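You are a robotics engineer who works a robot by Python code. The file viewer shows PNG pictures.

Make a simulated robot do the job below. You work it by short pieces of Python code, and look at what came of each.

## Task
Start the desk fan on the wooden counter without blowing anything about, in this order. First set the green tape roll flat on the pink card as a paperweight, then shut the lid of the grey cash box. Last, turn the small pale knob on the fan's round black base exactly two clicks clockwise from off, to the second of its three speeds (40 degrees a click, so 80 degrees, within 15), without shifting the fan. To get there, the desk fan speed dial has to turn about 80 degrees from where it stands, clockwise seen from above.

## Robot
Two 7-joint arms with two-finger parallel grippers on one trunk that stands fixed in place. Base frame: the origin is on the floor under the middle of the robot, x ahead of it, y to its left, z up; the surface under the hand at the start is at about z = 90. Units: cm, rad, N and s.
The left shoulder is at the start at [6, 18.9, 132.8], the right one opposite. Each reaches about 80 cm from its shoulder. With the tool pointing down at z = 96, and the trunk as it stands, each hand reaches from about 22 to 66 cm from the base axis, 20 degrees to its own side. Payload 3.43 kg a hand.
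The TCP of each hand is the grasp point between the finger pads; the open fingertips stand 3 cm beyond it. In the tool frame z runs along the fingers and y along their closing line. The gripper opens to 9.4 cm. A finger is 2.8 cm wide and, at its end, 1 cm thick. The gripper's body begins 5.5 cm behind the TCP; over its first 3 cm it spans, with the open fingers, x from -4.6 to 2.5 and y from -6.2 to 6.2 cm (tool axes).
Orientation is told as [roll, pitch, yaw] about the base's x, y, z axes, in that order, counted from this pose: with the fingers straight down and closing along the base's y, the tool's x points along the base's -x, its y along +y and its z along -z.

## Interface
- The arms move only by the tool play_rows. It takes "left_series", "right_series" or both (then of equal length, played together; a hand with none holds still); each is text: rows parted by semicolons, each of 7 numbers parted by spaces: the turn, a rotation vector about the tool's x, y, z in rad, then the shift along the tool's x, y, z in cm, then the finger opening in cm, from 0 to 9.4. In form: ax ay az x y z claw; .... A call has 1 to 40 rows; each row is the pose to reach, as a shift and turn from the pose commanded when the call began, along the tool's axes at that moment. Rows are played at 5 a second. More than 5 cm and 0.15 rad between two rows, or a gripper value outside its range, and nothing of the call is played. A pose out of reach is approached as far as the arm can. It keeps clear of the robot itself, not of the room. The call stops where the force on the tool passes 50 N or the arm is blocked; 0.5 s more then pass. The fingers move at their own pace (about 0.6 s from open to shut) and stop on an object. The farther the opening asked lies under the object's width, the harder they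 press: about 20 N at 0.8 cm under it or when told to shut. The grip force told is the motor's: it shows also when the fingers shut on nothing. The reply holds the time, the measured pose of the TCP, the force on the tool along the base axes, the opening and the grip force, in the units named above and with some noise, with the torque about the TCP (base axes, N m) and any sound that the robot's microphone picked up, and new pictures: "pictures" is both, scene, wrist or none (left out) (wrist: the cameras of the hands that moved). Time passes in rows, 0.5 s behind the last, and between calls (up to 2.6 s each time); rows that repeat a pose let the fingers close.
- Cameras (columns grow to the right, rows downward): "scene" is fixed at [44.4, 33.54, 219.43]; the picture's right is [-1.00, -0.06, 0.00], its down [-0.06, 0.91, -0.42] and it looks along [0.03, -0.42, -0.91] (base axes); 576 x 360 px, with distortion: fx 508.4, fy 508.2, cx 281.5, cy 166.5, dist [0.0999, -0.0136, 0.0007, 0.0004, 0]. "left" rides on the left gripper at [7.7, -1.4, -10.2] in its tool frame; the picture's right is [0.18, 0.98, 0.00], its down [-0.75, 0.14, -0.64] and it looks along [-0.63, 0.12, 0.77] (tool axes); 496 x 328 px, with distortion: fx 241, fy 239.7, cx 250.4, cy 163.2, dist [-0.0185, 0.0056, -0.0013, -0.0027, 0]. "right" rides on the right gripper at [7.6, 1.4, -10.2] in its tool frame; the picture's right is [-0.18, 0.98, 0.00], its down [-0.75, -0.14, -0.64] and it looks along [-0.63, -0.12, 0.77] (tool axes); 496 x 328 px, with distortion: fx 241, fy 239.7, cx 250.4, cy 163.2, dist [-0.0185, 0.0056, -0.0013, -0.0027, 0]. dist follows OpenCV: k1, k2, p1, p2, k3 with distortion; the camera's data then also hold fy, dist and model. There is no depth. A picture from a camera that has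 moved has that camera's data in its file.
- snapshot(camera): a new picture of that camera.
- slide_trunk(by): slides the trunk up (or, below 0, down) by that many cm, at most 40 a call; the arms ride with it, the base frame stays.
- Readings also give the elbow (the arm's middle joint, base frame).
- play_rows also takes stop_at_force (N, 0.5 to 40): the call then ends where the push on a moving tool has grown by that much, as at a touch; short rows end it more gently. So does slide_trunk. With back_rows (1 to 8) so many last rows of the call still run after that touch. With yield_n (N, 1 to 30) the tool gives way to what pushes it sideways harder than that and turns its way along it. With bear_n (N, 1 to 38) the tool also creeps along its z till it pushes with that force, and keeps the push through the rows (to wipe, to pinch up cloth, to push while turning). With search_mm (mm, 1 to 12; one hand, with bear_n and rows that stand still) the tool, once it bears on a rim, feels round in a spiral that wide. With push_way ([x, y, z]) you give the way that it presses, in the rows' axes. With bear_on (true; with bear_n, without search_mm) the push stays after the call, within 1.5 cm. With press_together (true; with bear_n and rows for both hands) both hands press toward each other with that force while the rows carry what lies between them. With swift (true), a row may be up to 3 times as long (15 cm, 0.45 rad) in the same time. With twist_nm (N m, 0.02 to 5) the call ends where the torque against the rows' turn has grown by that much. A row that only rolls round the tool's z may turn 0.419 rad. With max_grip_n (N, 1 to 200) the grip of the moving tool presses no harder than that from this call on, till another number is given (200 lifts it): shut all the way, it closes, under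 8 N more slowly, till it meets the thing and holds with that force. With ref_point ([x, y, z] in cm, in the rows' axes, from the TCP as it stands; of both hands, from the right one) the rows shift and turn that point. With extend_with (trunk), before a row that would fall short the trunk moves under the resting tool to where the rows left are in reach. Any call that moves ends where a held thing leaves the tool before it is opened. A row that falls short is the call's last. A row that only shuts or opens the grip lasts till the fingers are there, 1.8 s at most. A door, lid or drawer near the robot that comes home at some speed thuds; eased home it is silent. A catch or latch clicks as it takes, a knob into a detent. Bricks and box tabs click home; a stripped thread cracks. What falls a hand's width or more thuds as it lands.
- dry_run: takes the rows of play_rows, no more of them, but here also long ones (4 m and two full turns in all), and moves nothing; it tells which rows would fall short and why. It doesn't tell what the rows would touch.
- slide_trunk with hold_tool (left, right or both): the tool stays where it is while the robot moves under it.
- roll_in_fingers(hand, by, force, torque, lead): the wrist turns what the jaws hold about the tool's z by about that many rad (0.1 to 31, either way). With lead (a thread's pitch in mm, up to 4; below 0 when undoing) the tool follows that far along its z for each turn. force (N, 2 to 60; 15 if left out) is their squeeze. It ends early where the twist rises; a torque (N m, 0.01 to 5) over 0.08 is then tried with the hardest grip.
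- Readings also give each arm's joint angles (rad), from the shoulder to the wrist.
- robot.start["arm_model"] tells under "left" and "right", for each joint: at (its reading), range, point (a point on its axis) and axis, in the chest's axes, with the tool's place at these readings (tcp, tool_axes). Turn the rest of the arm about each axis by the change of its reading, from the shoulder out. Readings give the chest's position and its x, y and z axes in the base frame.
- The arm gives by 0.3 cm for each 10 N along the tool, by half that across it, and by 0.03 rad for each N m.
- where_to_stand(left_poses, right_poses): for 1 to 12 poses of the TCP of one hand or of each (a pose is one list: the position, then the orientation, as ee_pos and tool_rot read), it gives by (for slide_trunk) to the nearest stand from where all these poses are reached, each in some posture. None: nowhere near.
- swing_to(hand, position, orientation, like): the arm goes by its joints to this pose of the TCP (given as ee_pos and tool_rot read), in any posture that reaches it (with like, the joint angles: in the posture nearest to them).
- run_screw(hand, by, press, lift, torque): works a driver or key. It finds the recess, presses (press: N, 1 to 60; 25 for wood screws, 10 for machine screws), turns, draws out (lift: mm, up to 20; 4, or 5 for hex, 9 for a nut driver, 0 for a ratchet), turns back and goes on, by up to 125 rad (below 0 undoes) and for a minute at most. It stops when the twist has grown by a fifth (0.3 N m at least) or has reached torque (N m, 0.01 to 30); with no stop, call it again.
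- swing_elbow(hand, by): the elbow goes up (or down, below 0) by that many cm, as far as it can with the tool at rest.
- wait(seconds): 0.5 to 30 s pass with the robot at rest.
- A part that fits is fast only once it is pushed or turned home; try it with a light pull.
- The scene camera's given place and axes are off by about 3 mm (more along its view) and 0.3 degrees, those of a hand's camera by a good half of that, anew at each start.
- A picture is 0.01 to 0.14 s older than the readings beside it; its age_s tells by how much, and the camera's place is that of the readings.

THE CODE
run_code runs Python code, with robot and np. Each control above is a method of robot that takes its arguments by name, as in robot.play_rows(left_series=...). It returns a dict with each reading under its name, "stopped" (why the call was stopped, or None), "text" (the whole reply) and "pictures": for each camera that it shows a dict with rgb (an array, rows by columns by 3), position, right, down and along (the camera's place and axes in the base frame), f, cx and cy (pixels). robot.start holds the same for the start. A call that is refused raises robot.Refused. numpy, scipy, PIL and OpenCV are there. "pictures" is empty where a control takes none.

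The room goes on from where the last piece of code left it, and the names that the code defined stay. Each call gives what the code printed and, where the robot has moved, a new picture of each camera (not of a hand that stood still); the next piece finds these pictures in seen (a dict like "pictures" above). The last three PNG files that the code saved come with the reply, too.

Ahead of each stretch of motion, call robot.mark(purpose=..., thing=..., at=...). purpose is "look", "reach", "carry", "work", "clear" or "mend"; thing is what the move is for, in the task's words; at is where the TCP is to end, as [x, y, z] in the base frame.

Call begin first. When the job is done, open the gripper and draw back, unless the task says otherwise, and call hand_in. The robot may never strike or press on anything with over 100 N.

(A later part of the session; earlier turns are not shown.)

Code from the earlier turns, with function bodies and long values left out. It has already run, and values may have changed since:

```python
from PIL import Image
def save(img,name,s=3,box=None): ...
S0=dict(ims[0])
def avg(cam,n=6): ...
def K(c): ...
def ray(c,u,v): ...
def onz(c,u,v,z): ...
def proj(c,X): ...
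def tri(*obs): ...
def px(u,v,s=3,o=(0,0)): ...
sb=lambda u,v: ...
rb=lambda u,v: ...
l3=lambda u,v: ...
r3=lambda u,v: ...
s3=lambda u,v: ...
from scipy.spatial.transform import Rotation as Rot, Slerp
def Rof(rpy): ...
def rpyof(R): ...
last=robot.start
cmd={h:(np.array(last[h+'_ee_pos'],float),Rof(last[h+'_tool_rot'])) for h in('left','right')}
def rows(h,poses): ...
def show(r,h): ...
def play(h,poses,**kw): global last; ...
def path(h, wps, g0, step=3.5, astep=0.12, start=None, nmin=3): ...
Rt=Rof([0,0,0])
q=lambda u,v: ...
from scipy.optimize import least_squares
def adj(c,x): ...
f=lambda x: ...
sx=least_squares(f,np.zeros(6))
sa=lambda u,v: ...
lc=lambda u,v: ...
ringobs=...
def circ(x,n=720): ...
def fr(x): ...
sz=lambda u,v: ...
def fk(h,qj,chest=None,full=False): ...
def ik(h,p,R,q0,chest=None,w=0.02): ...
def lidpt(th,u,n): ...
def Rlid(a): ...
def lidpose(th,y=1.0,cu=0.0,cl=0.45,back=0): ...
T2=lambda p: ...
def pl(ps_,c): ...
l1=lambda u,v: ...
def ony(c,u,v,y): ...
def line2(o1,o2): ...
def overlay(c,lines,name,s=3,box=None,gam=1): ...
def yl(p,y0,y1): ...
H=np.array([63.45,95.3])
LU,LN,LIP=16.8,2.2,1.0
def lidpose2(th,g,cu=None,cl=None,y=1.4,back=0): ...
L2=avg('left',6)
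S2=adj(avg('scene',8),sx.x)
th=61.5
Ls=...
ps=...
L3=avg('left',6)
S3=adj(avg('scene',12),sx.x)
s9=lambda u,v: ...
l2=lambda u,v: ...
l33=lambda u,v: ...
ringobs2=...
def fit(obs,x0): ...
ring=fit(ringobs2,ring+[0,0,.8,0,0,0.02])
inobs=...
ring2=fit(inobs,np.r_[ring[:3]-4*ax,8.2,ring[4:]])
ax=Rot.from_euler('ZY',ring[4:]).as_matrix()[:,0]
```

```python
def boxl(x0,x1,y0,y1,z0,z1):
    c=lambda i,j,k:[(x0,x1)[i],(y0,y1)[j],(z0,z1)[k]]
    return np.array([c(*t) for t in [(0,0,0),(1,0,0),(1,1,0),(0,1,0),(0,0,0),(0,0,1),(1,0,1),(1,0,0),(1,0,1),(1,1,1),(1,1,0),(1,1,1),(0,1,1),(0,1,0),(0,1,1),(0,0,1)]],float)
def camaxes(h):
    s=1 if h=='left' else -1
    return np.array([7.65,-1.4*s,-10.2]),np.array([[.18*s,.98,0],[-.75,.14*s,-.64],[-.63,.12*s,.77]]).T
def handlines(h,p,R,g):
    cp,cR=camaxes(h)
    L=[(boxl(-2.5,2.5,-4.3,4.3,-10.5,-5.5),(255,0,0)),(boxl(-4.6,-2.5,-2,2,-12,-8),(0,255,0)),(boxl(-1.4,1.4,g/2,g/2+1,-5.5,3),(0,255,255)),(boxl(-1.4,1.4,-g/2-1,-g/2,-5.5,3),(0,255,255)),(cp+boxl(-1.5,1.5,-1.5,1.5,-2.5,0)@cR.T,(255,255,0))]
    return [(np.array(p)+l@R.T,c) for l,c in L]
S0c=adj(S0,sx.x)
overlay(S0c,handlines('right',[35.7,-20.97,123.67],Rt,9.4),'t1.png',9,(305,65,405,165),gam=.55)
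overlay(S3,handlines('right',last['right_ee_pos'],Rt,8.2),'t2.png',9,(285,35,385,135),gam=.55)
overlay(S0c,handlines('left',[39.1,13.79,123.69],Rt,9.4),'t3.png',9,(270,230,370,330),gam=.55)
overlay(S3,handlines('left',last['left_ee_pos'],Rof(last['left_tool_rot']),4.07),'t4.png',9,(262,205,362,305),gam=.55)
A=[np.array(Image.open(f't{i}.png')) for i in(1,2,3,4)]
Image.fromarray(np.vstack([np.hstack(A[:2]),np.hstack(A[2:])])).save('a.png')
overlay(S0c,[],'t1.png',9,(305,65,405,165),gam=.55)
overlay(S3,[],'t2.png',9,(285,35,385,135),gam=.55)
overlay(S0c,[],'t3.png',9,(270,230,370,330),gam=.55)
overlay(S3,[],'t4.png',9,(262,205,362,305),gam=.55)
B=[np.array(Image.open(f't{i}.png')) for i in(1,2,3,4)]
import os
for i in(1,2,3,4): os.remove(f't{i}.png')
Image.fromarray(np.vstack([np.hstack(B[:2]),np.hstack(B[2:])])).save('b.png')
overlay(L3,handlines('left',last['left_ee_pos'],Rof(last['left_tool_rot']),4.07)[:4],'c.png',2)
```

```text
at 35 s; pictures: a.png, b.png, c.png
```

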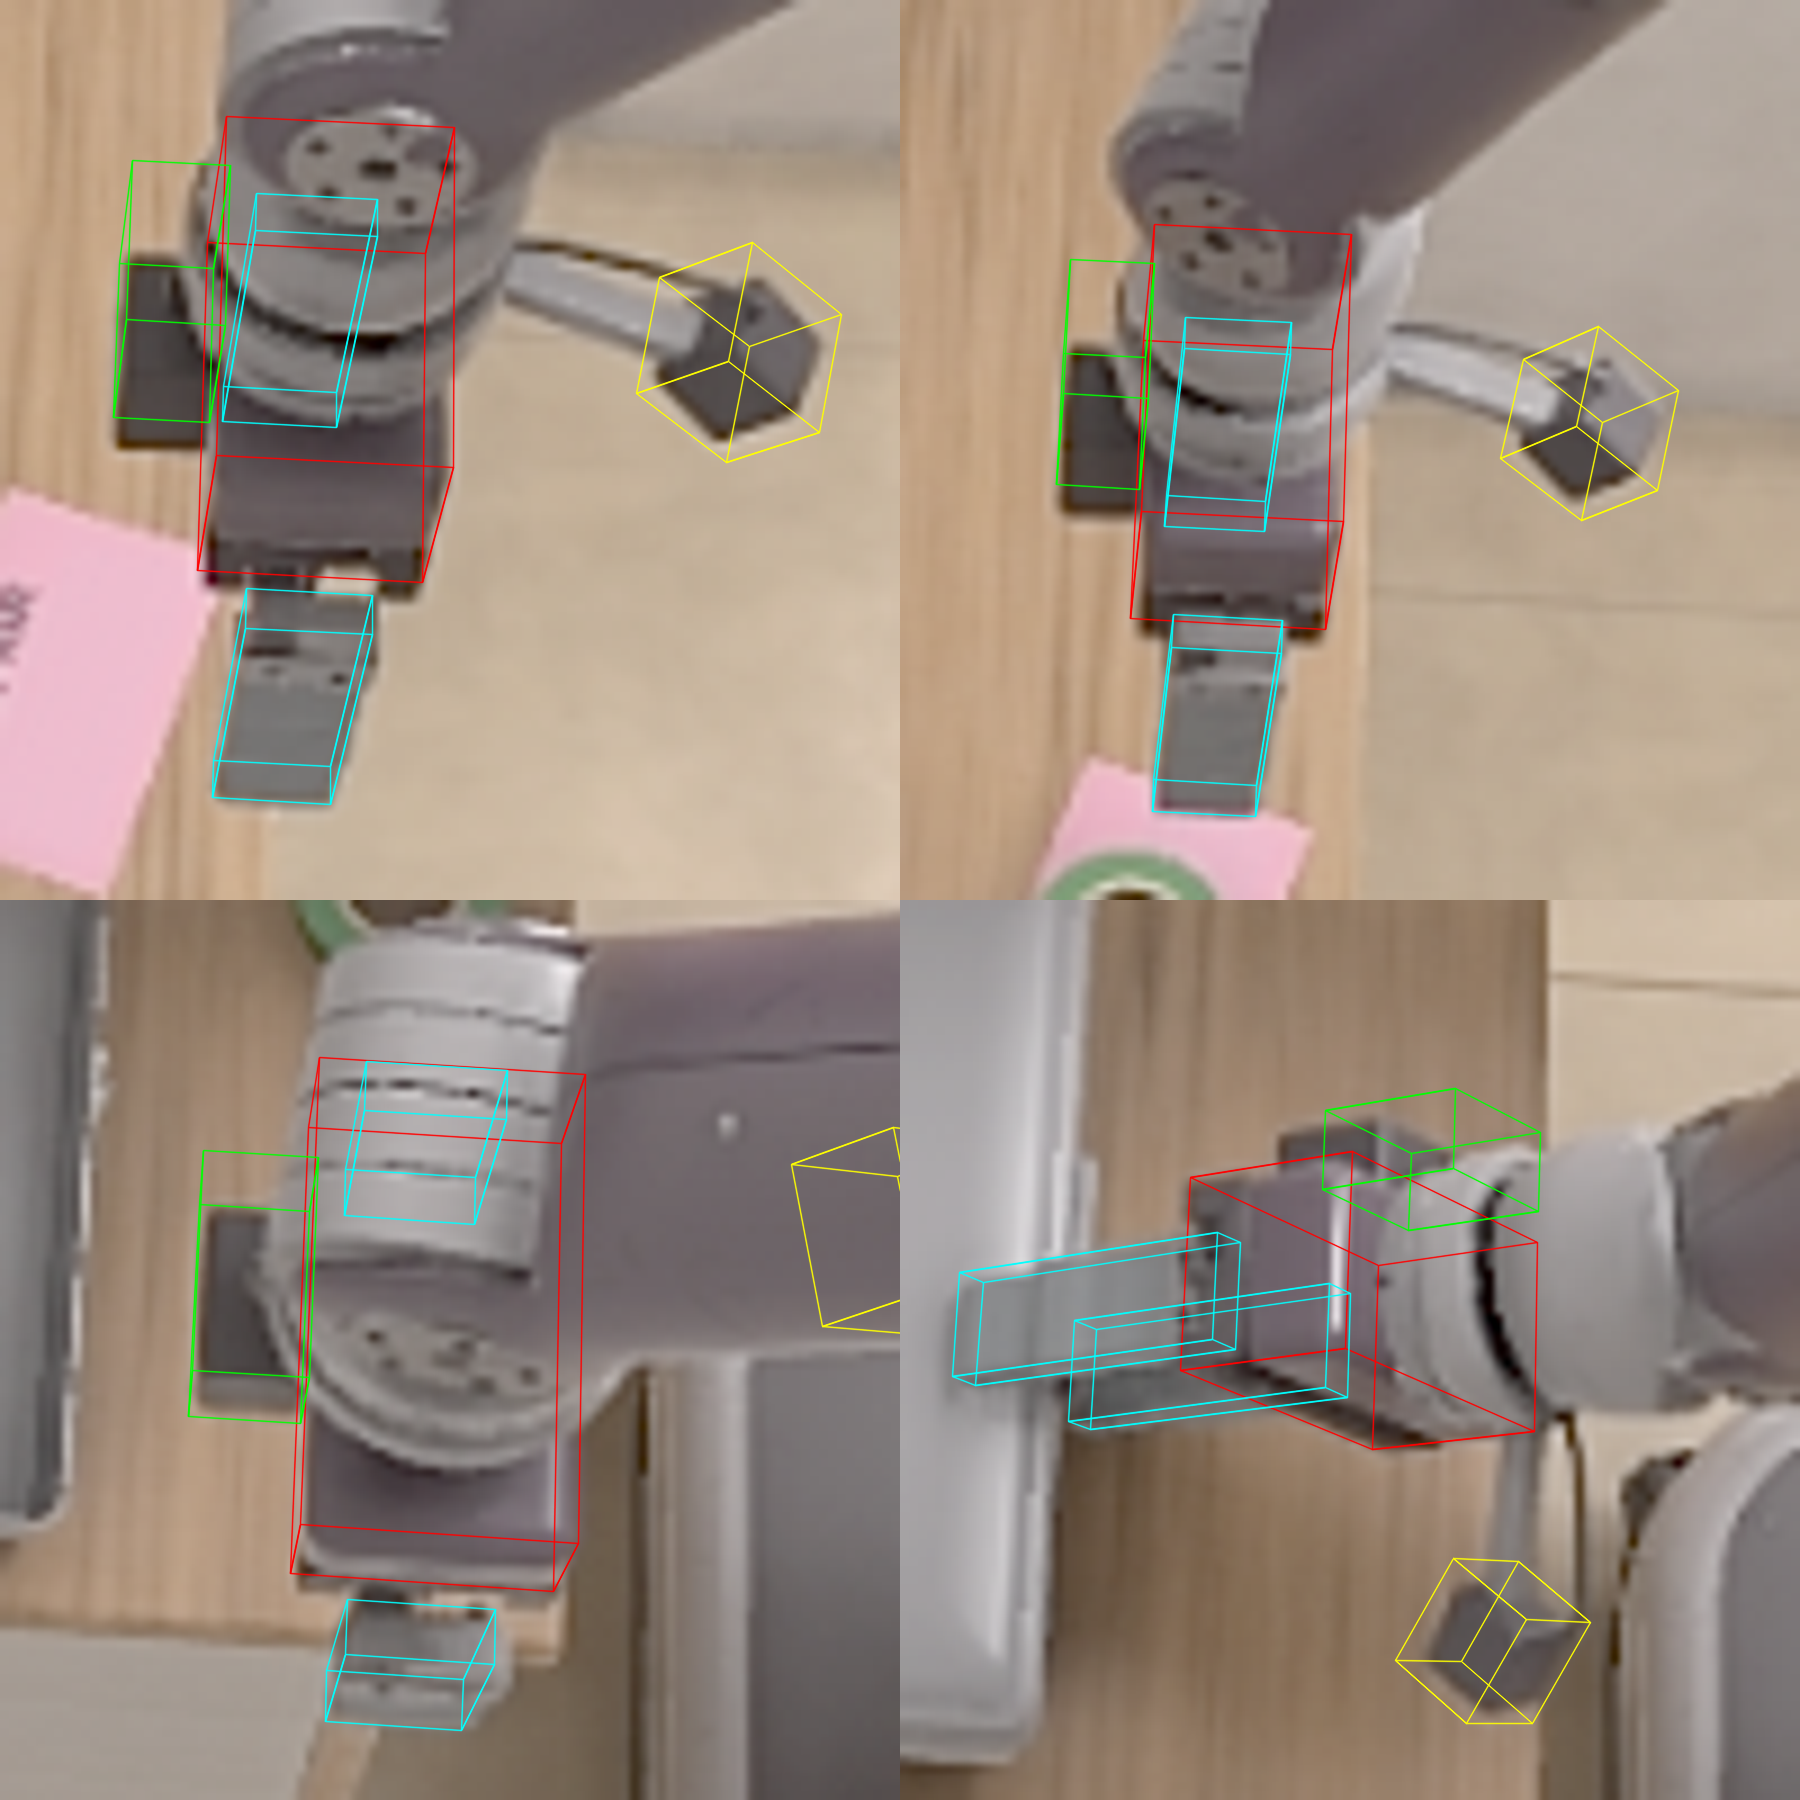

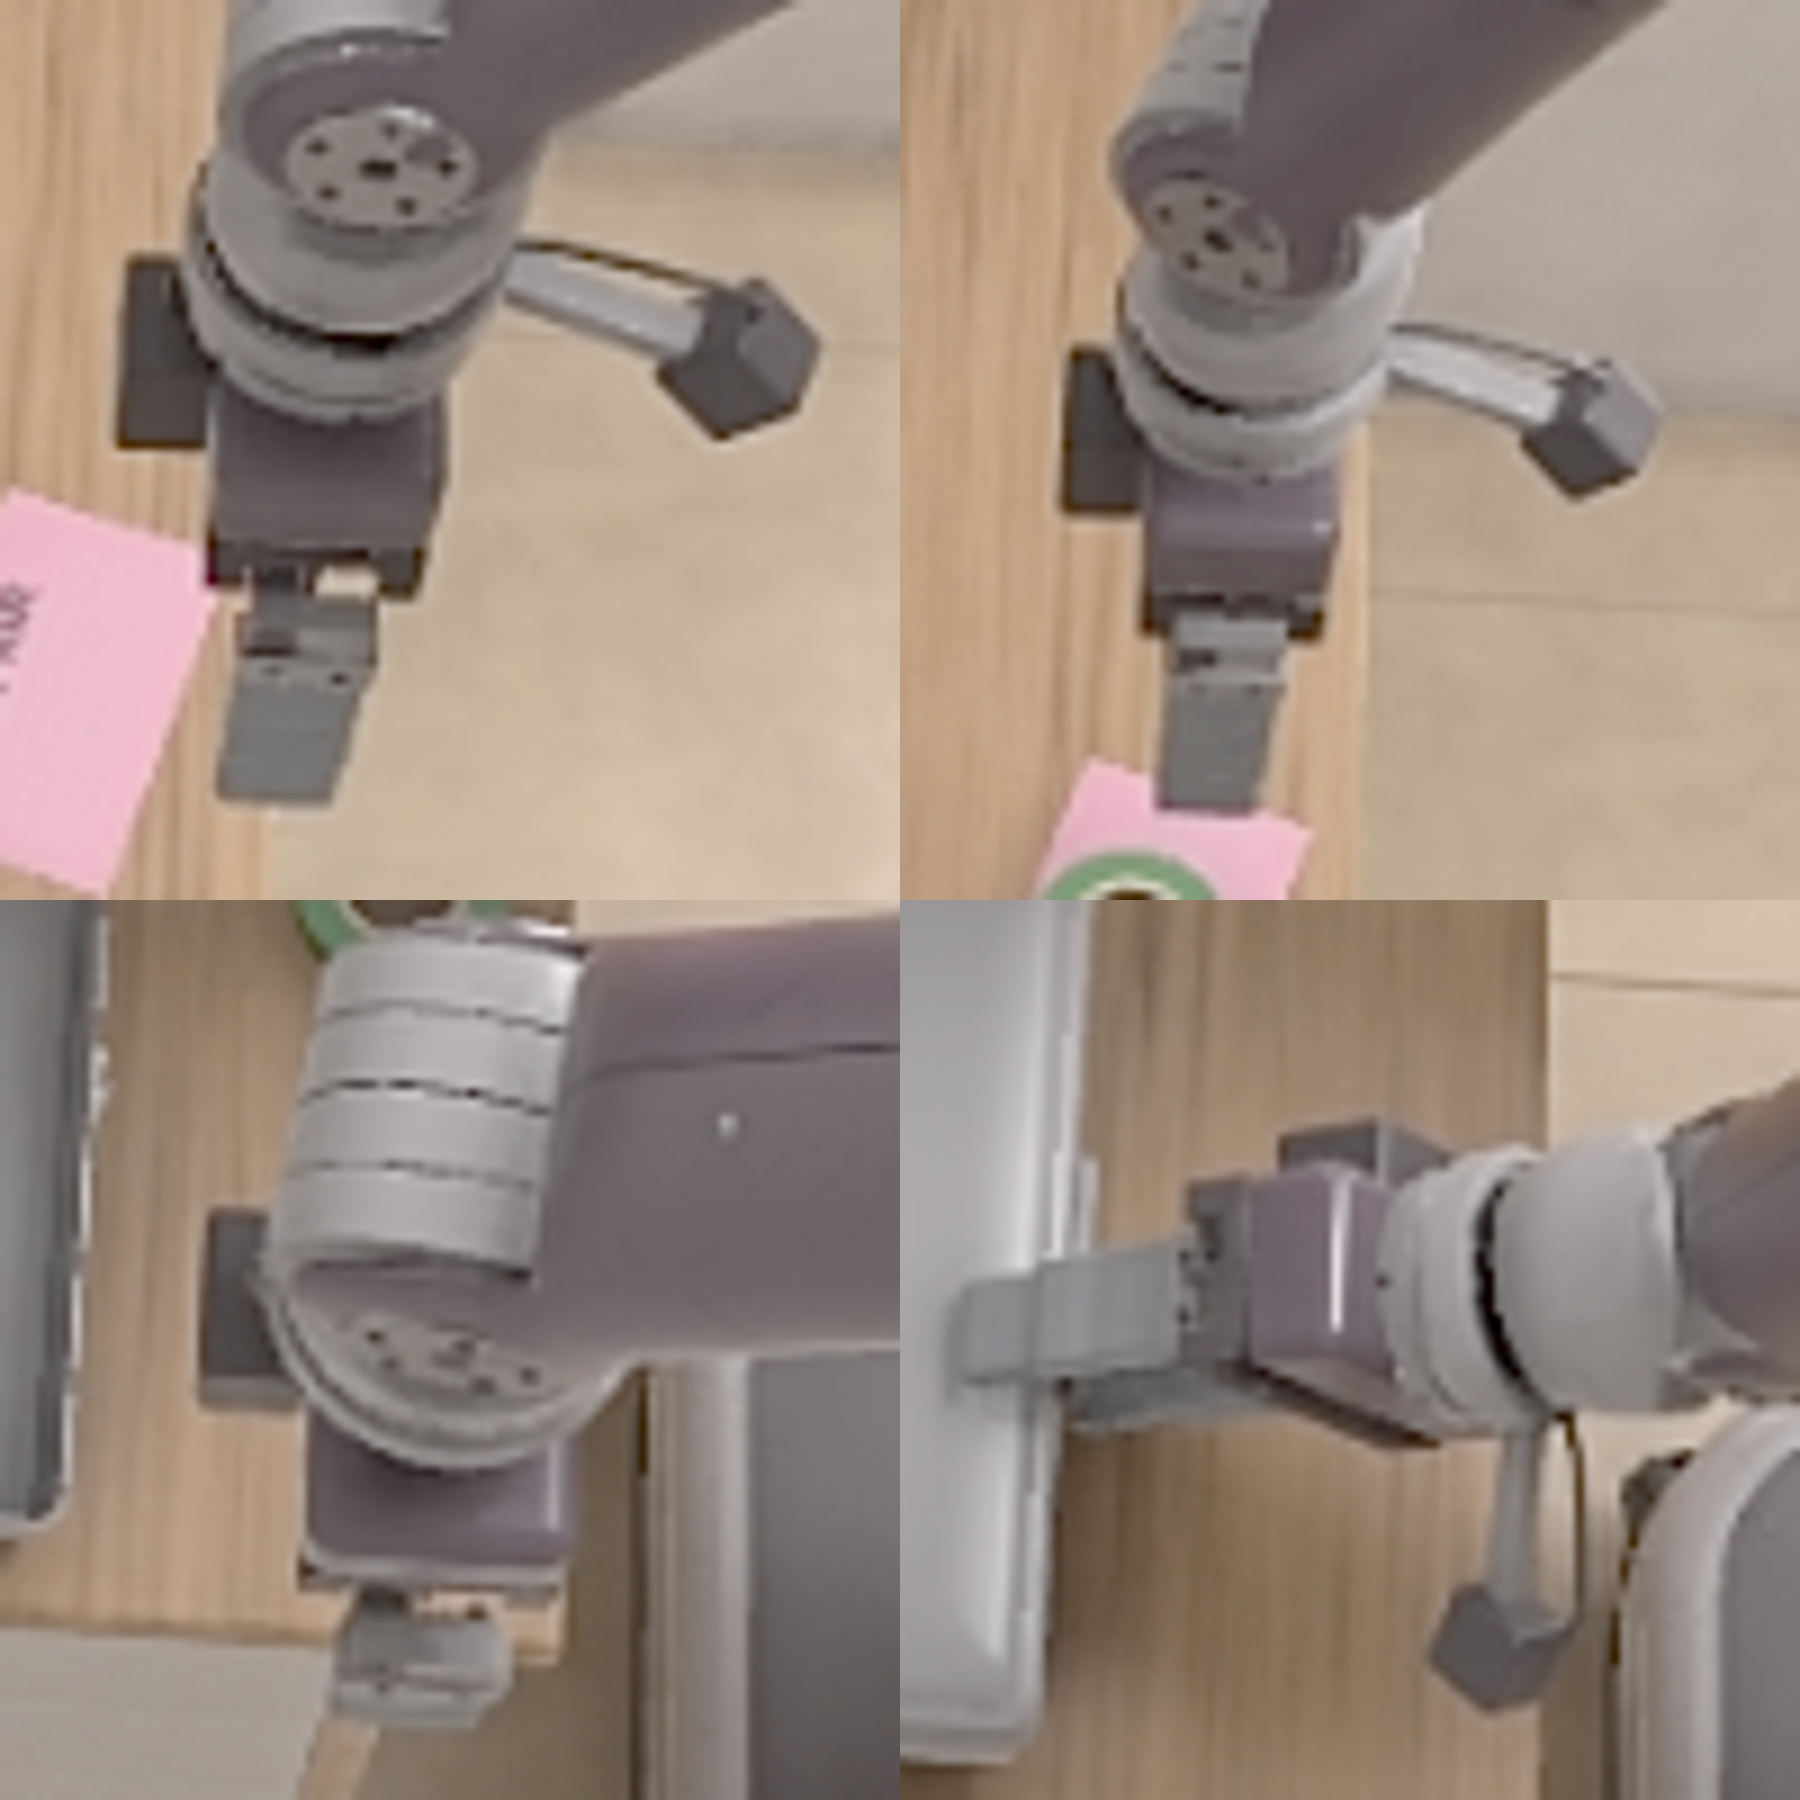

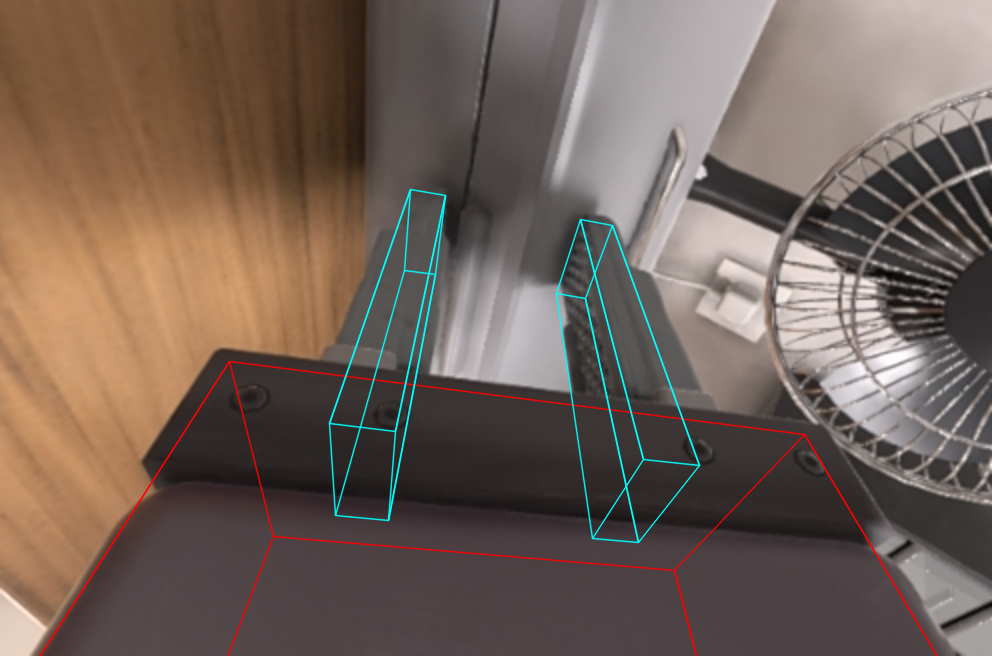

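```python
def boxp(x0,x1,y0,y1,z0,z1,s=.6):
    g=[np.linspace(a,b,max(2,int(abs(b-a)/s)+1)) for a,b in((x0,x1),(y0,y1),(z0,z1))]
    return np.array(np.meshgrid(*g)).reshape(3,-1).T
def cylp(r,z0,z1):
    return np.array([[r*np.cos(t),r*np.sin(t),z] for t in np.linspace(0,6.283,36) for z in np.linspace(z0,z1,10)])
def handpts(h,g):
    cp,cR=camaxes(h)
    return {'fing':np.vstack([boxp(-1.4,1.4,-g/2-1,g/2+1,-5.5,3),boxp(-1.5,1.5,-g/2-1.6,g/2+1.6,-5.5,.5)]),'body':boxp(-2.5,2.5,-4.5,4.5,-9.8,-5.3),'block':boxp(-4.6,-2.4,-1.7,1.7,-9.5,-6.7),
     'wrist':np.vstack([cylp(3.6,-17,-9.8),cylp(4.2,-23,-17)]),'cam':np.vstack([cp+boxp(-1.25,1.25,-1.25,1.25,-2.4,0.1)@cR.T,np.linspace([3.5,0,-11.5],cp+[0,0,-.3],8)])}
prof=np.array([(0,4.9),(4,4.8),(8.5,3.9),(11,3.1),(12.5,1.8),(13.5,.4),(13.5,-.4),(12.5,-2),(8,-4),(0,-4)])
def polyd(Q,poly):
    d=np.full(len(Q),1e9);inside=np.ones(len(Q),bool)
    for a,b in zip(poly,poly[1:]):
        e=b-a;t=np.clip((Q-a)@e/(e@e),0,1);d=np.minimum(d,np.linalg.norm(Q-a-t[:,None]*e,axis=1));inside&=(e[0]*(Q-a)[:,1]-e[1]*(Q-a)[:,0])<0
    return np.where(inside,-d,d)
fc=np.array([75.45,-2.7,116.35]);fa=np.array([np.cos(-.36),np.sin(-.36),0])
def dcage(X):
    v=X-fc;d=-v@fa;r_=np.linalg.norm(v+np.outer(d,fa),axis=1);return polyd(np.c_[r_,d],prof)
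def sdbox(X,lo,hi):
    q_=np.maximum(np.array(lo)-X,X-np.array(hi));return np.linalg.norm(np.maximum(q_,0),axis=1)+np.minimum(q_.max(1),0)
def dbox(X): return np.minimum(sdbox(X,[46.6,-13.4,80],[63.3,11.4,98.2]),sdbox(X,[54.3,-6.5,80],[55.3,4.5,99.2]))
KC=np.array([72.6,-1.6])
def kpose(a,phi,up,zlow,fwd=0.0):
    # lowest fingertip corner at height zlow, fwd beyond the knob's axis
    R=Rot.from_euler('ZY',[phi,-a],degrees=True).as_matrix()@Rof([0,0,np.pi if up else 0])
    low=np.array([-1.4 if up else 1.4,0,3]);d=np.array([np.cos(np.radians(phi)),np.sin(np.radians(phi)),0])
    return np.r_[KC,zlow]+fwd*d-R@low,R
def clear(hp,p,R):
    c=min((dcage(p+v@R.T).min(),k) for k,v in hp.items());b=min((dbox(p+v@R.T).min(),k) for k,v in hp.items());return c,b
for h,up,zl,g,fw,As in[('left',0,94.2,3.3,-.3,(30,33,36,39,42)),('left',0,95.2,.8,-1,(30,34,38,42,46)),('left',1,94.2,3.3,0,(45,50,55,60,65)),('left',1,95.2,.8,-.5,(45,50,55,60,65,70)),('right',1,95.2,.8,-.5,(45,50,55,60,65))]:
    hp=handpts(h,g);print(h,'up' if up else 'down',zl,' phi:',list(range(40,-101,-20)))
    for a in As:
        print(a,' | '.join('%4.1f%s %4.1f%s'%(c[0],c[1][:2],b[0],b[1][:2]) for c,b in[clear(hp,*kpose(a,ph,up,zl,fw)) for ph in range(40,-101,-20)]))
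```

```text
left down 94.2  phi: [40, 20, 0, -20, -40, -60, -80, -100]
30 -2.1bo  3.0ca | -1.1bl  3.0ca | -0.6bl  3.0ca | -0.2bl  3.0ca | -0.6bl  3.0ca | -1.1bl  3.3ca | -2.0bo  4.7bo | -3.0wr  5.9fi
33 -1.6bo  2.3ca | -0.6bl  2.3ca | -0.2bl  2.3ca |  0.4bl  2.3ca | -0.1bl  2.3ca | -0.6bl  2.6ca | -1.5bo  4.5bo | -2.6bo  6.0fi
36 -1.0bo  1.6ca | -0.2bl  1.6ca |  0.4bl  1.6ca |  1.0bl  1.6ca |  0.4bl  1.6ca | -0.2bl  1.9ca | -0.9bo  4.3bo | -2.3bo  6.0fi
39 -0.5bl  1.0ca |  0.2bl  1.0ca |  1.0bl  1.0ca |  1.6bl  1.0ca |  1.0bl  1.0ca |  0.2bl  1.2ca | -0.5bl  4.2bo | -1.8bo  6.0fi
42 -0.2bl  0.2ca |  0.7bl  0.2ca |  1.5bl  0.2ca |  2.2bl  0.2ca |  1.6bl  0.2ca |  0.7bl  0.5ca | -0.1bl  4.0bo | -1.3bo  6.1fi
left down 95.2  phi: [40, 20, 0, -20, -40, -60, -80, -100]
30 -2.2bo  4.0ca | -1.0bl  4.0ca | -0.4bl  4.0ca |  0.2bl  4.0ca | -0.3bl  4.0ca | -0.9bl  4.2ca | -2.1bo  5.3bo | -3.1bo  7.0bo
34 -1.5bo  3.1ca | -0.4bl  3.1ca |  0.4bl  3.0ca |  1.0bl  3.1ca |  0.4bl  3.1ca | -0.3bl  3.3ca | -1.3bo  5.0bo | -2.9bo  6.8bo
38 -0.7bo  2.2ca |  0.3bl  2.2ca |  1.1bl  1.8ca |  1.7bl  2.1ca |  1.2bl  2.2ca |  0.3bl  2.4ca | -0.6bl  4.6bo | -2.3bo  6.7bo
42 -0.2bl  1.2ca |  0.9bl  1.2ca |  1.9bl  0.6ca |  2.5bl  1.0ca |  1.9bl  1.2ca |  1.0bl  1.5ca | -0.1bl  4.3bo | -1.7bo  6.6bo
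46  0.3bl  0.3ca |  1.6bl  0.3ca |  2.6bl -0.1ca |  3.3bl  0.1ca |  2.7bl  0.3ca |  1.7bl  0.5ca |  0.4bl  4.0bo | -1.0bo  6.5bo
left up 94.2  phi: [40, 20, 0, -20, -40, -60, -80, -100]
45 -0.3ca  1.4bl |  0.0ca  0.6bl |  0.1ca  0.6bl |  0.0ca  0.6bl | -0.5ca  1.4bl | -1.7ca  2.3bo | -3.0ca  3.9bo | -4.1ca  6.1fi
50  0.5ca  0.6bl |  1.2ca -0.2bl |  1.6ca -0.2bl |  1.6ca -0.2bl |  1.1ca  0.6bl | -0.4ca  1.9bo | -2.0ca  3.7bo | -3.6ca  6.1bo
55  1.3ca -0.2bl |  2.3ca -0.7bl |  2.9ca -0.7bl |  3.0ca -0.7bl |  2.4ca -0.2bl |  0.9ca  1.3bo | -1.0ca  3.4bo | -3.1ca  6.1bo
60  2.2ca -0.8bl |  3.4ca -1.2bl |  4.2ca -1.3bl |  4.4ca -1.2bl |  3.7ca -0.8bl |  2.1ca  0.6bo |  0.1ca  3.1bo | -2.4ca  6.1bo
65  3.0ca -1.5bl |  4.6ca -2.0bl |  5.5ca -2.1bl |  5.8ca -2.0bl |  5.0ca -1.5bl |  3.3ca -0.0bo |  1.1ca  2.8bo | -1.6ca  6.1bo
left up 95.2  phi: [40, 20, 0, -20, -40, -60, -80, -100]
45 -0.2ca  1.8bl |  0.2ca  1.6bl |  0.4ca  1.6bl |  0.4ca  1.6bl | -0.1ca  1.8bl | -1.4ca  2.8bo | -2.8ca  4.2bo | -4.1ca  6.5bo
50  0.6ca  1.0bl |  1.4ca  0.8bl |  1.8ca  0.8bl |  1.9ca  0.8bl |  1.4ca  1.0bl | -0.1ca  2.2bo | -1.8ca  3.9bo | -3.6ca  6.4bo
55  1.5ca  0.3bl |  2.5ca -0.1bl |  3.2ca -0.1bl |  3.3ca -0.1bl |  2.7ca  0.3bl |  1.2ca  1.7bo | -0.8ca  3.6bo | -3.0ca  6.3bo
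60  2.3ca -0.3bl |  3.7ca -0.9bl |  4.5ca -0.9bl |  4.7ca -0.9bl |  4.0ca -0.3bl |  2.3ca  1.1bo |  0.3ca  3.4bo | -2.3ca  6.3bo
65  3.1ca -0.9bl |  4.7bo -1.5bl |  5.3fi -1.5bl |  5.5fi -1.5bl |  5.3fi -0.9bl |  3.5ca  0.4bo |  1.3ca  3.0bo | -1.6ca  6.3bo
70  3.9bo -1.7bl |  5.1fi -2.2bl |  5.3fi -2.2bl |  5.5fi -2.2bl |  5.4fi -1.7bl |  4.7ca -0.1bo |  2.2ca  2.7bo | -0.3ca  6.3bo
right up 95.2  phi: [40, 20, 0, -20, -40, -60, -80, -100]
45 -2.9ca  1.8bl | -1.5ca  1.6bl | -0.2ca  1.6bl |  0.4ca  1.6bl |  0.5ca  1.8bl |  0.3ca  2.8bo | -0.2ca  4.2bo | -1.4bo  6.5bo
50 -1.9ca  1.0bl | -0.2ca  0.8bl |  1.3ca  0.8bl |  1.9ca  0.8bl |  1.9ca  1.0bl |  1.4ca  2.2bo |  0.7ca  3.9bo | -0.4bo  6.4bo
55 -0.9ca  0.3bl |  1.1ca -0.1bl |  2.6ca -0.1bl |  3.3ca -0.1bl |  3.2ca  0.3bl |  2.6ca  1.7bo |  1.5ca  3.6bo |  0.1ca  6.3bo
60  0.1ca -0.3bl |  2.2ca -0.9bl |  3.9ca -0.9bl |  4.7ca -0.9bl |  4.5ca -0.3bl |  3.7ca  1.1bo |  2.4ca  3.4bo |  0.6ca  6.3bo
65  1.1ca -0.9bl |  3.4ca -1.5bl |  5.2ca -1.5bl |  5.5fi -1.5bl |  5.3fi -0.9bl |  4.8bo  0.4bo |  3.3ca  3.0bo |  1.2ca  6.3bo
at 35 s; pictures: none, as the robot has not moved
```

```python
P6=lambda p,R:[*map(float,p),*map(float,rpyof(R))]
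print(robot.where_to_stand(left_poses=[P6(*kpose(40,ph,0,94.2,-.3)) for ph in(5,-20,-45)])['text'])
p0,R0_=cmd['left']
mid=(np.array([58.5,-1.2,109.0]),kpose(36,0,0,94)[1],5.4)
ps=path('left',[(p0+[-2.5,0,1.0],R0_,5.4),(p0+[-2.5,0,6],R0_,5.4),(p0+[3,-.8,11],Slerp([0,1],Rot.from_matrix([R0_,mid[1]]))(.3).as_matrix(),5.4),mid],4.05,step=3,astep=.13)
print(len(ps),robot.dry_run(left_series=rows('left',ps))['text'])
qj=np.array(last['left_joint angles']);hp=handpts('left',5.4)
for p,R,g in ps:
    qj,e=ik('left',p,R,qj);print(p,qj,round(e,3),[(round(a,1),b) for a,b in clear(hp,p,R)])
for dz in(-10,-15,-20):
    q2=qj
    for ph in(2,-20,-42):
        q2,e=ik('left',*kpose(40,ph,0,94.2,-.3),q2,chest=[.2,-.1,132.8+dz]);print(dz,ph,q2,round(e,3))
```

```text
by: None
17 every row is in reach
[43.85  1.21 98.8 ] [-0.69  0.47  1.51  1.02 -2.37  0.81  1.44] 0.0 [(np.float64(24.0), 'fing'), (np.float64(-0.3), 'fing')]
[42.61  1.21 99.71] [-0.71  0.41  1.53  1.07 -2.35  0.82  1.45] 0.0 [(np.float64(24.9), 'fing'), (np.float64(1.1), 'fing')]
[ 42.61   1.21 102.84] [-0.71  0.27  1.52  1.19 -2.33  0.8   1.42] 0.0 [(np.float64(24.2), 'fing'), (np.float64(3.0), 'fing')]
[ 42.74   1.19 105.33] [-0.71  0.17  1.49  1.27 -2.28  0.76  1.42] 0.0 [(np.float64(23.6), 'fing'), (np.float64(4.4), 'fing')]
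[ 43.92   1.02 107.2 ] [-0.69  0.12  1.45  1.29 -2.21  0.7   1.44] 0.0 [(np.float64(22.1), 'fing'), (np.float64(5.0), 'fing')]
[ 45.79   0.75 108.7 ] [-0.66  0.12  1.39  1.28 -2.14  0.63  1.45] 0.0 [(np.float64(20.1), 'fing'), (np.float64(5.7), 'fing')]
[ 47.64   0.48 109.49] [-0.63  0.16  1.33  1.24 -2.06  0.57  1.46] 0.0 [(np.float64(18.3), 'fing'), (np.float64(6.3), 'fing')]
[ 49.02   0.27 109.55] [-0.61  0.2   1.29  1.2  -1.99  0.53  1.5 ] 0.0 [(np.float64(17.1), 'fing'), (np.float64(6.4), 'fing')]
[ 50.33   0.08 109.55] [-0.59  0.25  1.24  1.16 -1.92  0.49  1.53] 0.0 [(np.float64(16.1), 'fing'), (np.float64(6.5), 'fing')]
[ 51.62  -0.12 109.53] [-0.57  0.3   1.19  1.13 -1.84  0.46  1.55] 0.0 [(np.float64(15.1), 'fing'), (np.float64(6.4), 'fing')]
[ 52.87  -0.31 109.51] [-0.55  0.35  1.14  1.1  -1.75  0.42  1.57] 0.0 [(np.float64(14.2), 'fing'), (np.float64(6.0), 'fing')]
[ 54.09  -0.5  109.46] [-0.53  0.4   1.07  1.08 -1.66  0.39  1.59] 0.0 [(np.float64(13.4), 'fing'), (np.float64(5.9), 'fing')]
[ 55.26  -0.68 109.4 ] [-0.51  0.46  1.01  1.07 -1.56  0.36  1.6 ] 0.0 [(np.float64(12.7), 'fing'), (np.float64(6.1), 'fing')]
[ 56.39  -0.86 109.3 ] [-0.49  0.52  0.94  1.06 -1.46  0.33  1.61] 0.0 [(np.float64(11.6), 'fing'), (np.float64(6.4), 'fing')]
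[ 57.47  -1.03 109.17] [-0.48  0.58  0.86  1.05 -1.36  0.3   1.61] 0.0 [(np.float64(10.3), 'fing'), (np.float64(6.9), 'fing')]
[ 58.16  -1.14 109.06] [-0.47  0.62  0.81  1.06 -1.28  0.29  1.62] 0.0 [(np.float64(9.4), 'fing'), (np.float64(7.3), 'fing')]
[ 58.5  -1.2 109. ] [-0.46  0.64  0.78  1.06 -1.25  0.28  1.62] 0.0 [(np.float64(8.9), 'fing'), (np.float64(7.6), 'fing')]
-10 2 [-0.38  1.32  0.17  0.64 -0.66  0.44  0.94] 0.003
-10 -20 [-0.29  1.21  0.37  0.56  0.13  0.31 -0.17] 0.003
-10 -42 [-0.19  1.35  0.37  0.25  0.59  0.63 -0.93] 0.001
-15 2 [-0.38  1.18  0.21  0.69 -0.6   0.48  0.87] 0.002
-15 -20 [-0.29  1.09  0.36  0.66  0.11  0.35 -0.16] 0.003
-15 -42 [-0.19  1.19  0.39  0.38  0.58  0.64 -0.92] 0.001
-20 2 [-0.38  1.08  0.23  0.7  -0.53  0.54  0.79] 0.002
-20 -20 [-0.28  0.99  0.33  0.71  0.1   0.42 -0.14] 0.002
-20 -42 [-0.19  1.09  0.34  0.48  0.55  0.68 -0.88] 0.001
at 35 s; pictures: scene
```

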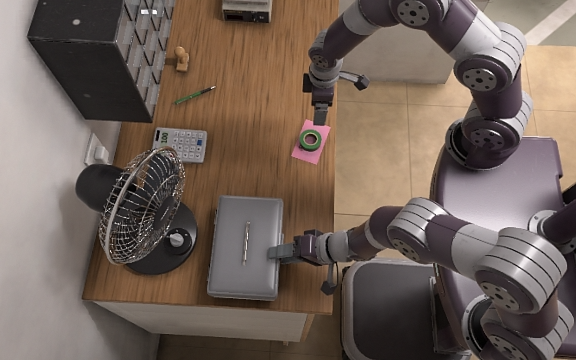

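```python
for h in('left','right'):
  for a in(38,41,44):
    print(h,a,[(ph,robot.where_to_stand(**{h+'_poses':[P6(*kpose(a,ph,0,94.2,-.3))]}).get('by')) for ph in(20,10,0,-10,-20,-30,-35,-40,-45)])
print(robot.dry_run(left_series=rows('left',ps+[(*kpose(40,ph,0,94.2,-.3),4) for ph in(0,-20,-40)]))['text'])
```

```text
left 38 [(20, None), (10, None), (0, None), (-10, -20.0), (-20, -20.0), (-30, -20.0), (-35, None), (-40, None), (-45, None)]
left 41 [(20, None), (10, None), (0, -20.0), (-10, -20.0), (-20, -20.0), (-30, -20.0), (-35, -20.0), (-40, -20.0), (-45, None)]
left 44 [(20, None), (10, -20.0), (0, -20.0), (-10, -20.0), (-20, -20.0), (-30, -20.0), (-35, -20.0), (-40, -20.0), (-45, -20.0)]
right 38 [(20, -20.0), (10, -20.0), (0, -20.0), (-10, None), (-20, None), (-30, None), (-35, None), (-40, None), (-45, None)]
right 41 [(20, -20.0), (10, -20.0), (0, -20.0), (-10, -20.0), (-20, None), (-30, None), (-35, None), (-40, None), (-45, None)]
right 44 [(20, -20.0), (10, -20.0), (0, -20.0), (-10, -20.0), (-20, None), (-30, None), (-35, None), (-40, None), (-45, None)]
left hand would fall short: row 20 (row 20: the arm is stretched; short by 0.2 cm and 0.087 rad; the last pose is in reach with the trunk moved by -5.0 cm; with extend_with the robot looks for a place from which the rows are in reach)
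at 35 s; pictures: scene
```

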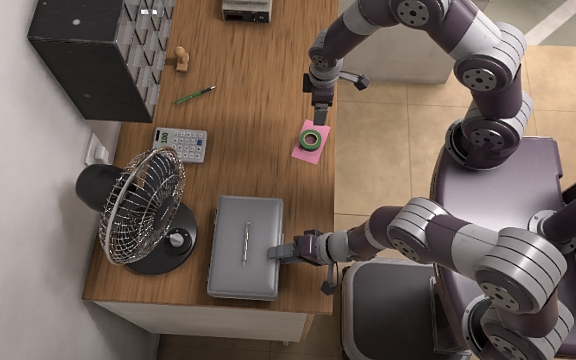

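```python
p0,R0_=cmd['left']
ps=path('left',[(p0+[-1.0,0,0.1],R0_,5.4),(p0+[-2.8,0,1.0],R0_,5.4),(p0+[-2.5,0,6],R0_,5.4),(p0+[3,-.8,11],Slerp([0,1],Rot.from_matrix([R0_,mid[1]]))(.3).as_matrix(),5.4),mid],4.8,step=3,astep=.13)
print([np.round(p[0],1) for p in ps[:5]])
robot.mark(purpose='clear',thing='lid of the grey cash box',at=list(ps[3][0]))
r=play('left',ps[:4])
robot.mark(purpose='reach',thing='knob on the fan base',at=list(mid[0]))
r=play('left',ps[4:])
L4=avg('left',6)
if not r['stopped']:
    last=r=robot.slide_trunk(by=-19,hold_tool='both');show(r,'left');show(r,'right')
save(L4['rgb'],'a.png',3)
```

```text
[array([44.1,  1.2, 98.6]), array([42.3,  1.2, 99.5]), array([ 42.4,   1.2, 102.5]), array([ 42.8,   1.2, 105.2]), array([ 43.9,   1. , 107.1])]
t 35.9 stopped: None
  left_ee_pos [42.71, 1.37, 105.01]
  left_tool_rot [0.902, -0.028, -1.544]
  left_contact_force [0.0, 0.0, -0.4]
  left_wrist_torque [0.01, 0.0, 0.0]
  left_grip_width 5.44
  left_grasp_force 0.1
  left_joint angles [-0.709, 0.183, 1.478, 1.29, -2.309, 0.768, 1.428]
  left_elbow [20.2, 7.02, 143.56]
   left joints allow a turn about the tool's z of: [4.538, -1.571]
   trunk travel left (down, up): [-90.1, 8.9]
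   chest position: [0.22, -0.04, 132.89]
t 39.0 stopped: None
  left_ee_pos [58.37, -0.95, 108.62]
  left_tool_rot [0.002, -0.62, 0.0]
  left_contact_force [-0.2, -0.3, 0.3]
  left_wrist_torque [-0.01, 0.04, 0.02]
  left_grip_width 5.44
  left_grasp_force 0.1
  left_joint angles [-0.457, 0.627, 0.796, 1.056, -1.232, 0.278, 1.604]
  left_elbow [28.95, 7.84, 144.68]
   left joints allow a turn about the tool's z of: [5.061, -2.094]
   trunk travel left (down, up): [-90.1, 8.9]
   chest position: [0.3, -0.08, 132.82]
t 43.9 stopped: None
  left_ee_pos [58.45, -0.99, 108.79]
  left_tool_rot [0.004, -0.62, -0.002]
  left_contact_force [-0.5, -0.1, 0.0]
  left_wrist_torque [0.0, -0.03, 0.0]
  left_grip_width 5.44
  left_grasp_force 0.1
  left_joint angles [-0.457, 0.518, 0.553, 1.29, -0.913, 0.335, 1.267]
  left_elbow [27.16, 8.45, 142.39]
   right hand out of reach, approached as far as the arm can: row 1
   trunk travel left (down, up): [-81.3, 17.7]
   chest position: [0.28, -0.13, 123.98]
t 43.9 stopped: None
  right_ee_pos [38.89, -33.7, 112.11]
  right_tool_rot [-0.005, -0.002, 0.006]
  right_contact_force [0.1, -0.3, -0.1]
  right_wrist_torque [0.0, 0.04, 0.01]
  right_grip_width 8.19
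  right_grasp_force 0.0
  right_joint angles [0.422, 0.178, 0.454, 1.773, -0.007, 0.731, -0.422]
  right_elbow [19.46, -25.23, 150.67]
   right hand out of reach, approached as far as the arm can: row 1
   trunk travel left (down, up): [-81.3, 17.7]
   chest position: [0.28, -0.13, 123.98]
at 44 s; pictures: scene, left, a.png
```

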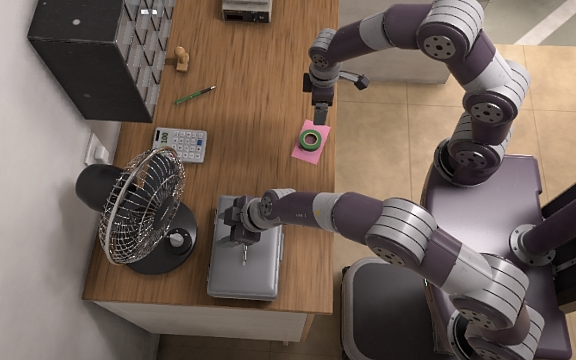

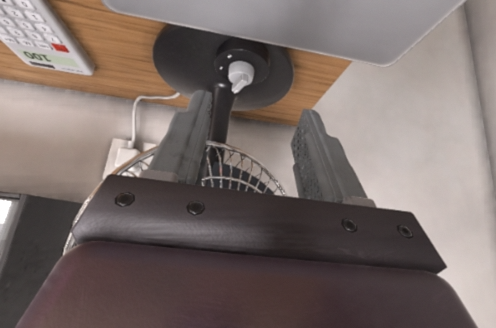

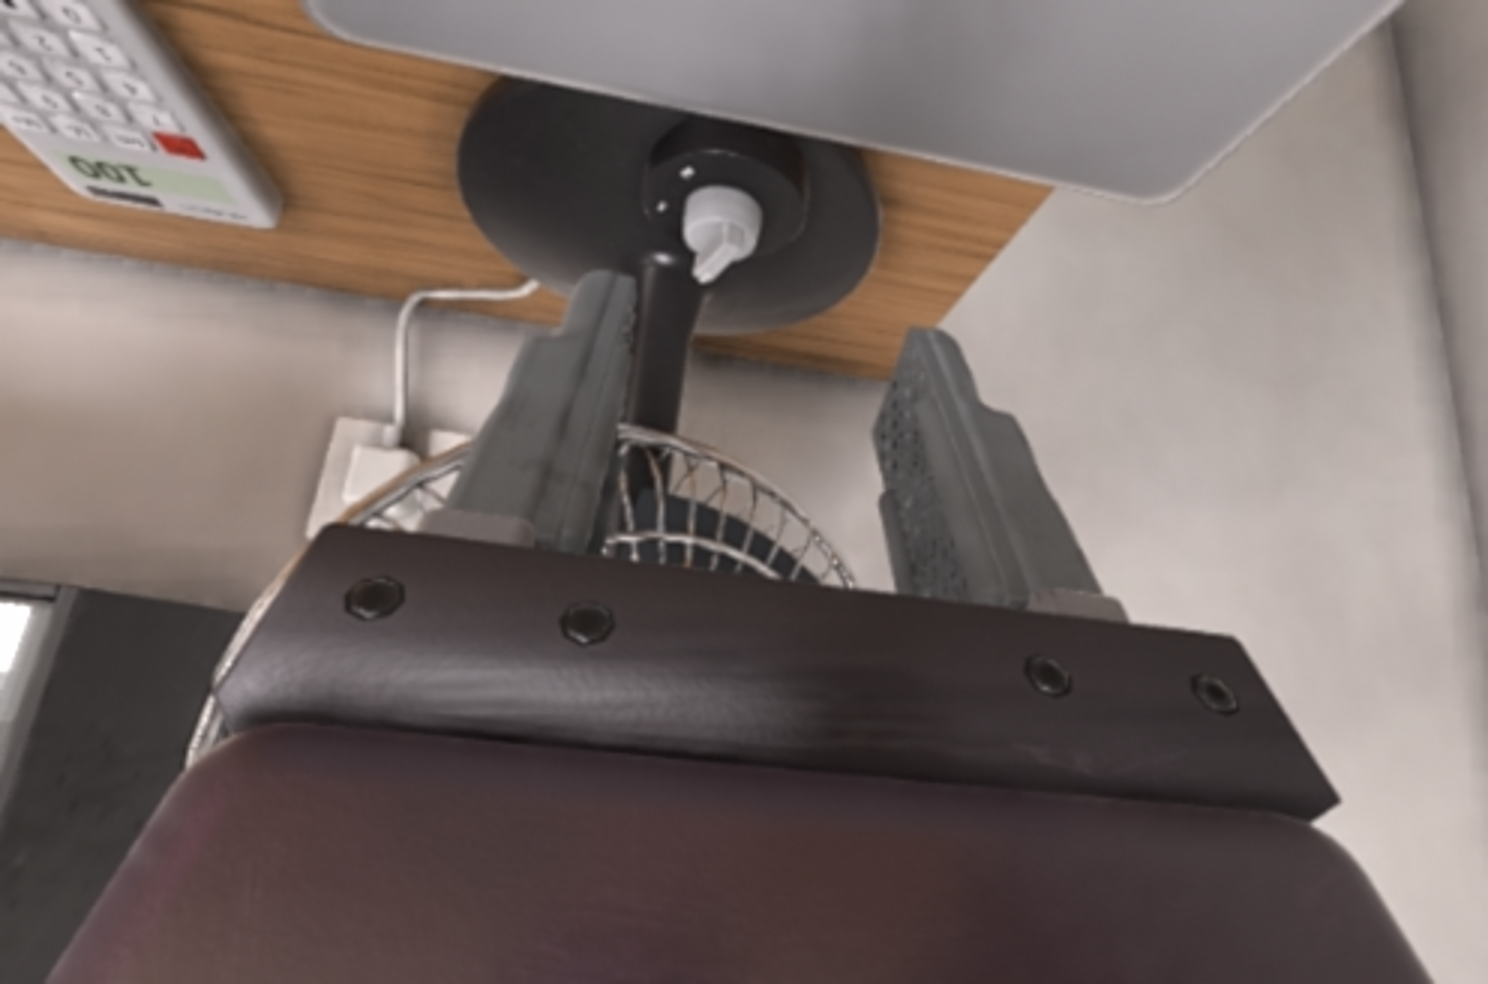

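```python
L5=avg('left',8)
def cz(c,r,z): return [[c[0]+r*np.cos(t),c[1]+r*np.sin(t),z] for t in np.linspace(0,2*np.pi,60)]
overlay(L5,[],'a.png',20,(208,30,278,100),gam=.6)
print(L5['position'],L4['position'])
```

```text
[ 46.26  -2.63 112.75] [ 46.37  -2.6  112.48]
at 44 s; pictures: a.png
```

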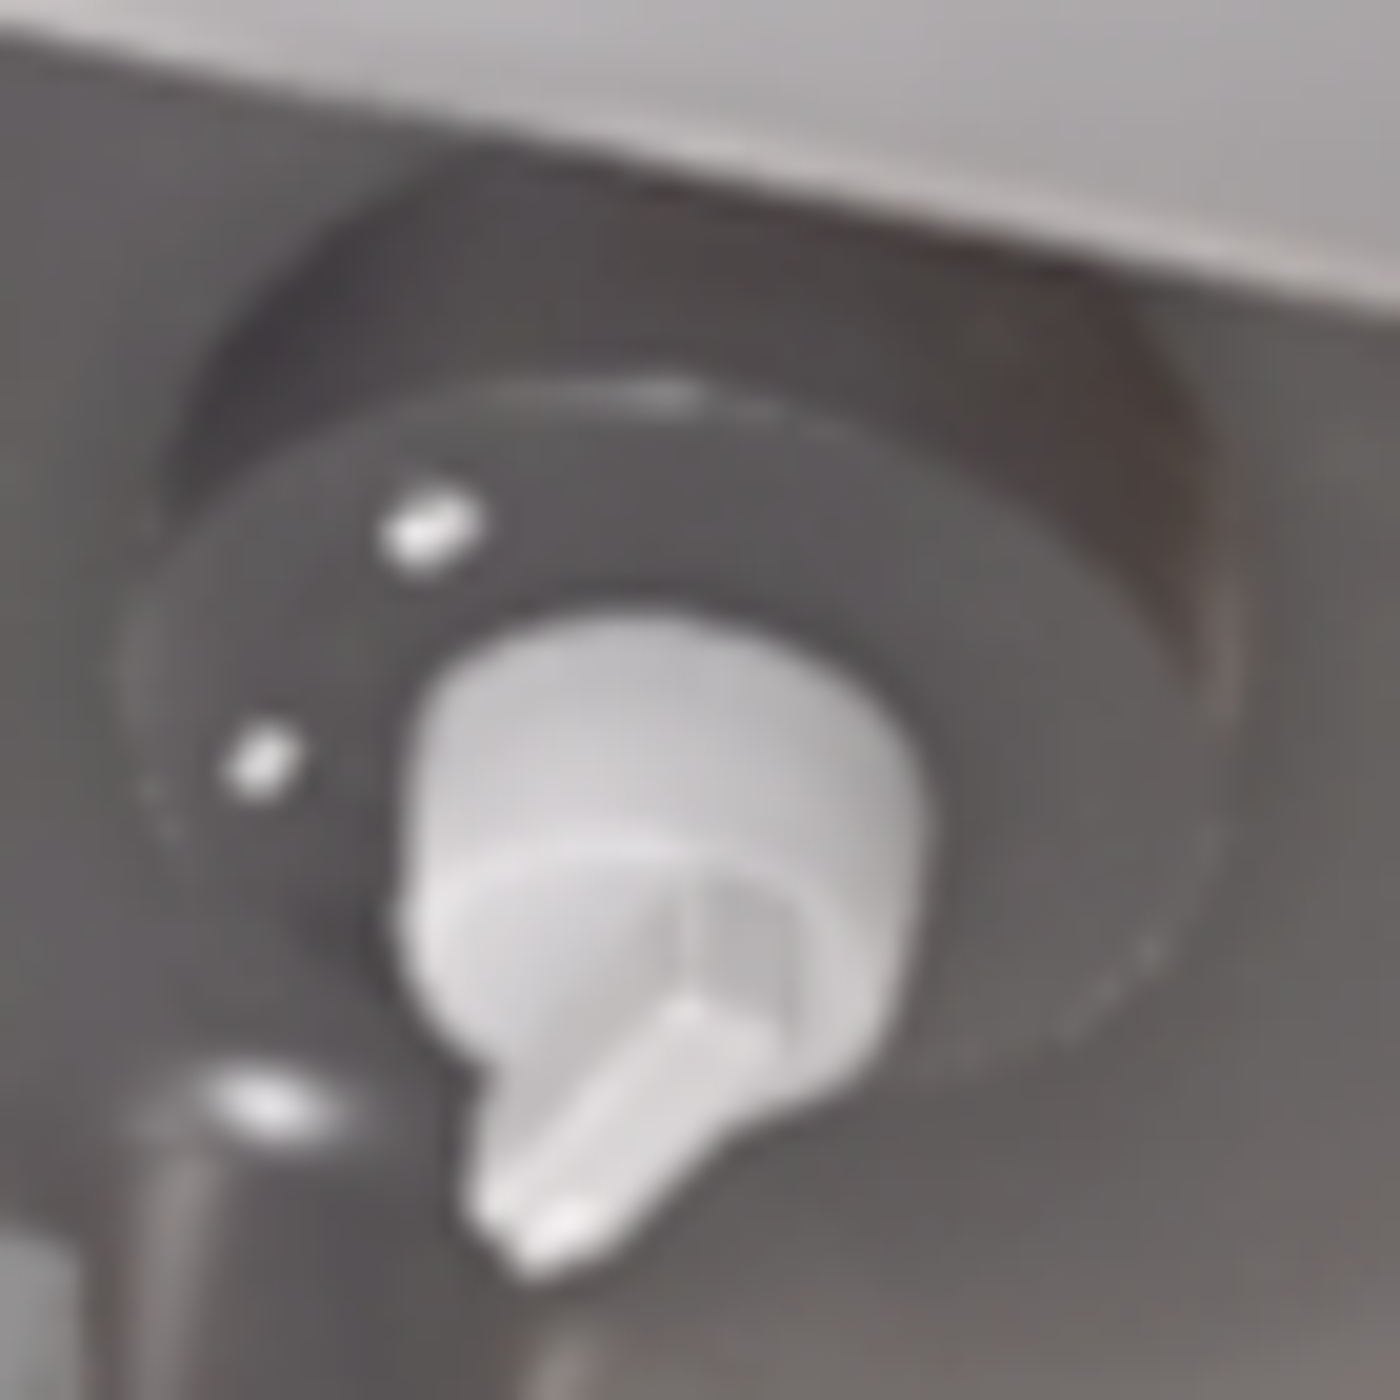

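```python
l5=lambda u,v:(L5,*px(u,v,20,(208,30)))
s30=lambda u,v:(S3,*px(u,v,30,(158,222)))
print('marks',tri(l5(430,530),s30(842,385)),tri(l5(262,762),s30(572,263)))
print('bar near',tri(l5(735,1022),s30(680,540)),'far',tri(l5(535,1255),s30(368,412)),tri(l5(535,1255),l2(712,398),l33(1059,258)))
def fitc(obs,z):
    Q=np.array([onz(*o,z)[:2] for o in obs]);s=least_squares(lambda x:np.linalg.norm(Q-x[:2],axis=1)-x[2],[72.6,-1.6,2]);return s.x
for z in(93,93.5,94):
    print(z,'plate',fitc([l5(*p) for p in[(640,388),(400,405),(190,530),(120,670),(170,830),(900,455),(1130,610),(1215,800),(1150,955),(1070,1030)]],z),fitc([s30(*p) for p in[(620,175),(850,245),(975,500),(940,710),(750,900),(500,960),(170,580),(300,300)]],z),'foot',fitc([l5(*p) for p in[(440,690),(530,630),(650,612),(780,640),(880,715),(928,815)]],z))
for z in(95,95.5,96):
    print(z,'top',fitc([l5(*p) for p in[(405,930),(480,860),(630,835),(780,865),(870,950),(870,1060),(800,1105),(470,1055)]],z))
```

```text
marks (array([70.68, -3.49, 93.62]), [0.02, 0.02]) (array([73.09, -4.4 , 93.67]), [0.02, 0.02])
bar near (array([71.27, -1.34, 96.13]), [0.04, 0.04]) far (array([73.96, -2.26, 96.28]), [0.01, 0.01]) (array([74.59, -2.15, 96.09]), [0.19, 0.09, 0.12])
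93 plate [73.42 -1.81  3.54] [72.82 -2.04  3.4 ] foot [73.44 -1.78  1.64]
93.5 plate [72.74 -1.83  3.45] [72.71 -1.9   3.39] foot [72.76 -1.8   1.6 ]
94 plate [72.05 -1.85  3.36] [72.6  -1.76  3.38] foot [72.07 -1.82  1.56]
95 top [72.71 -1.79  1.51]
95.5 top [71.97 -1.82  1.47]
96 top [71.22 -1.84  1.43]
at 44 s; pictures: none, as the robot has not moved
```

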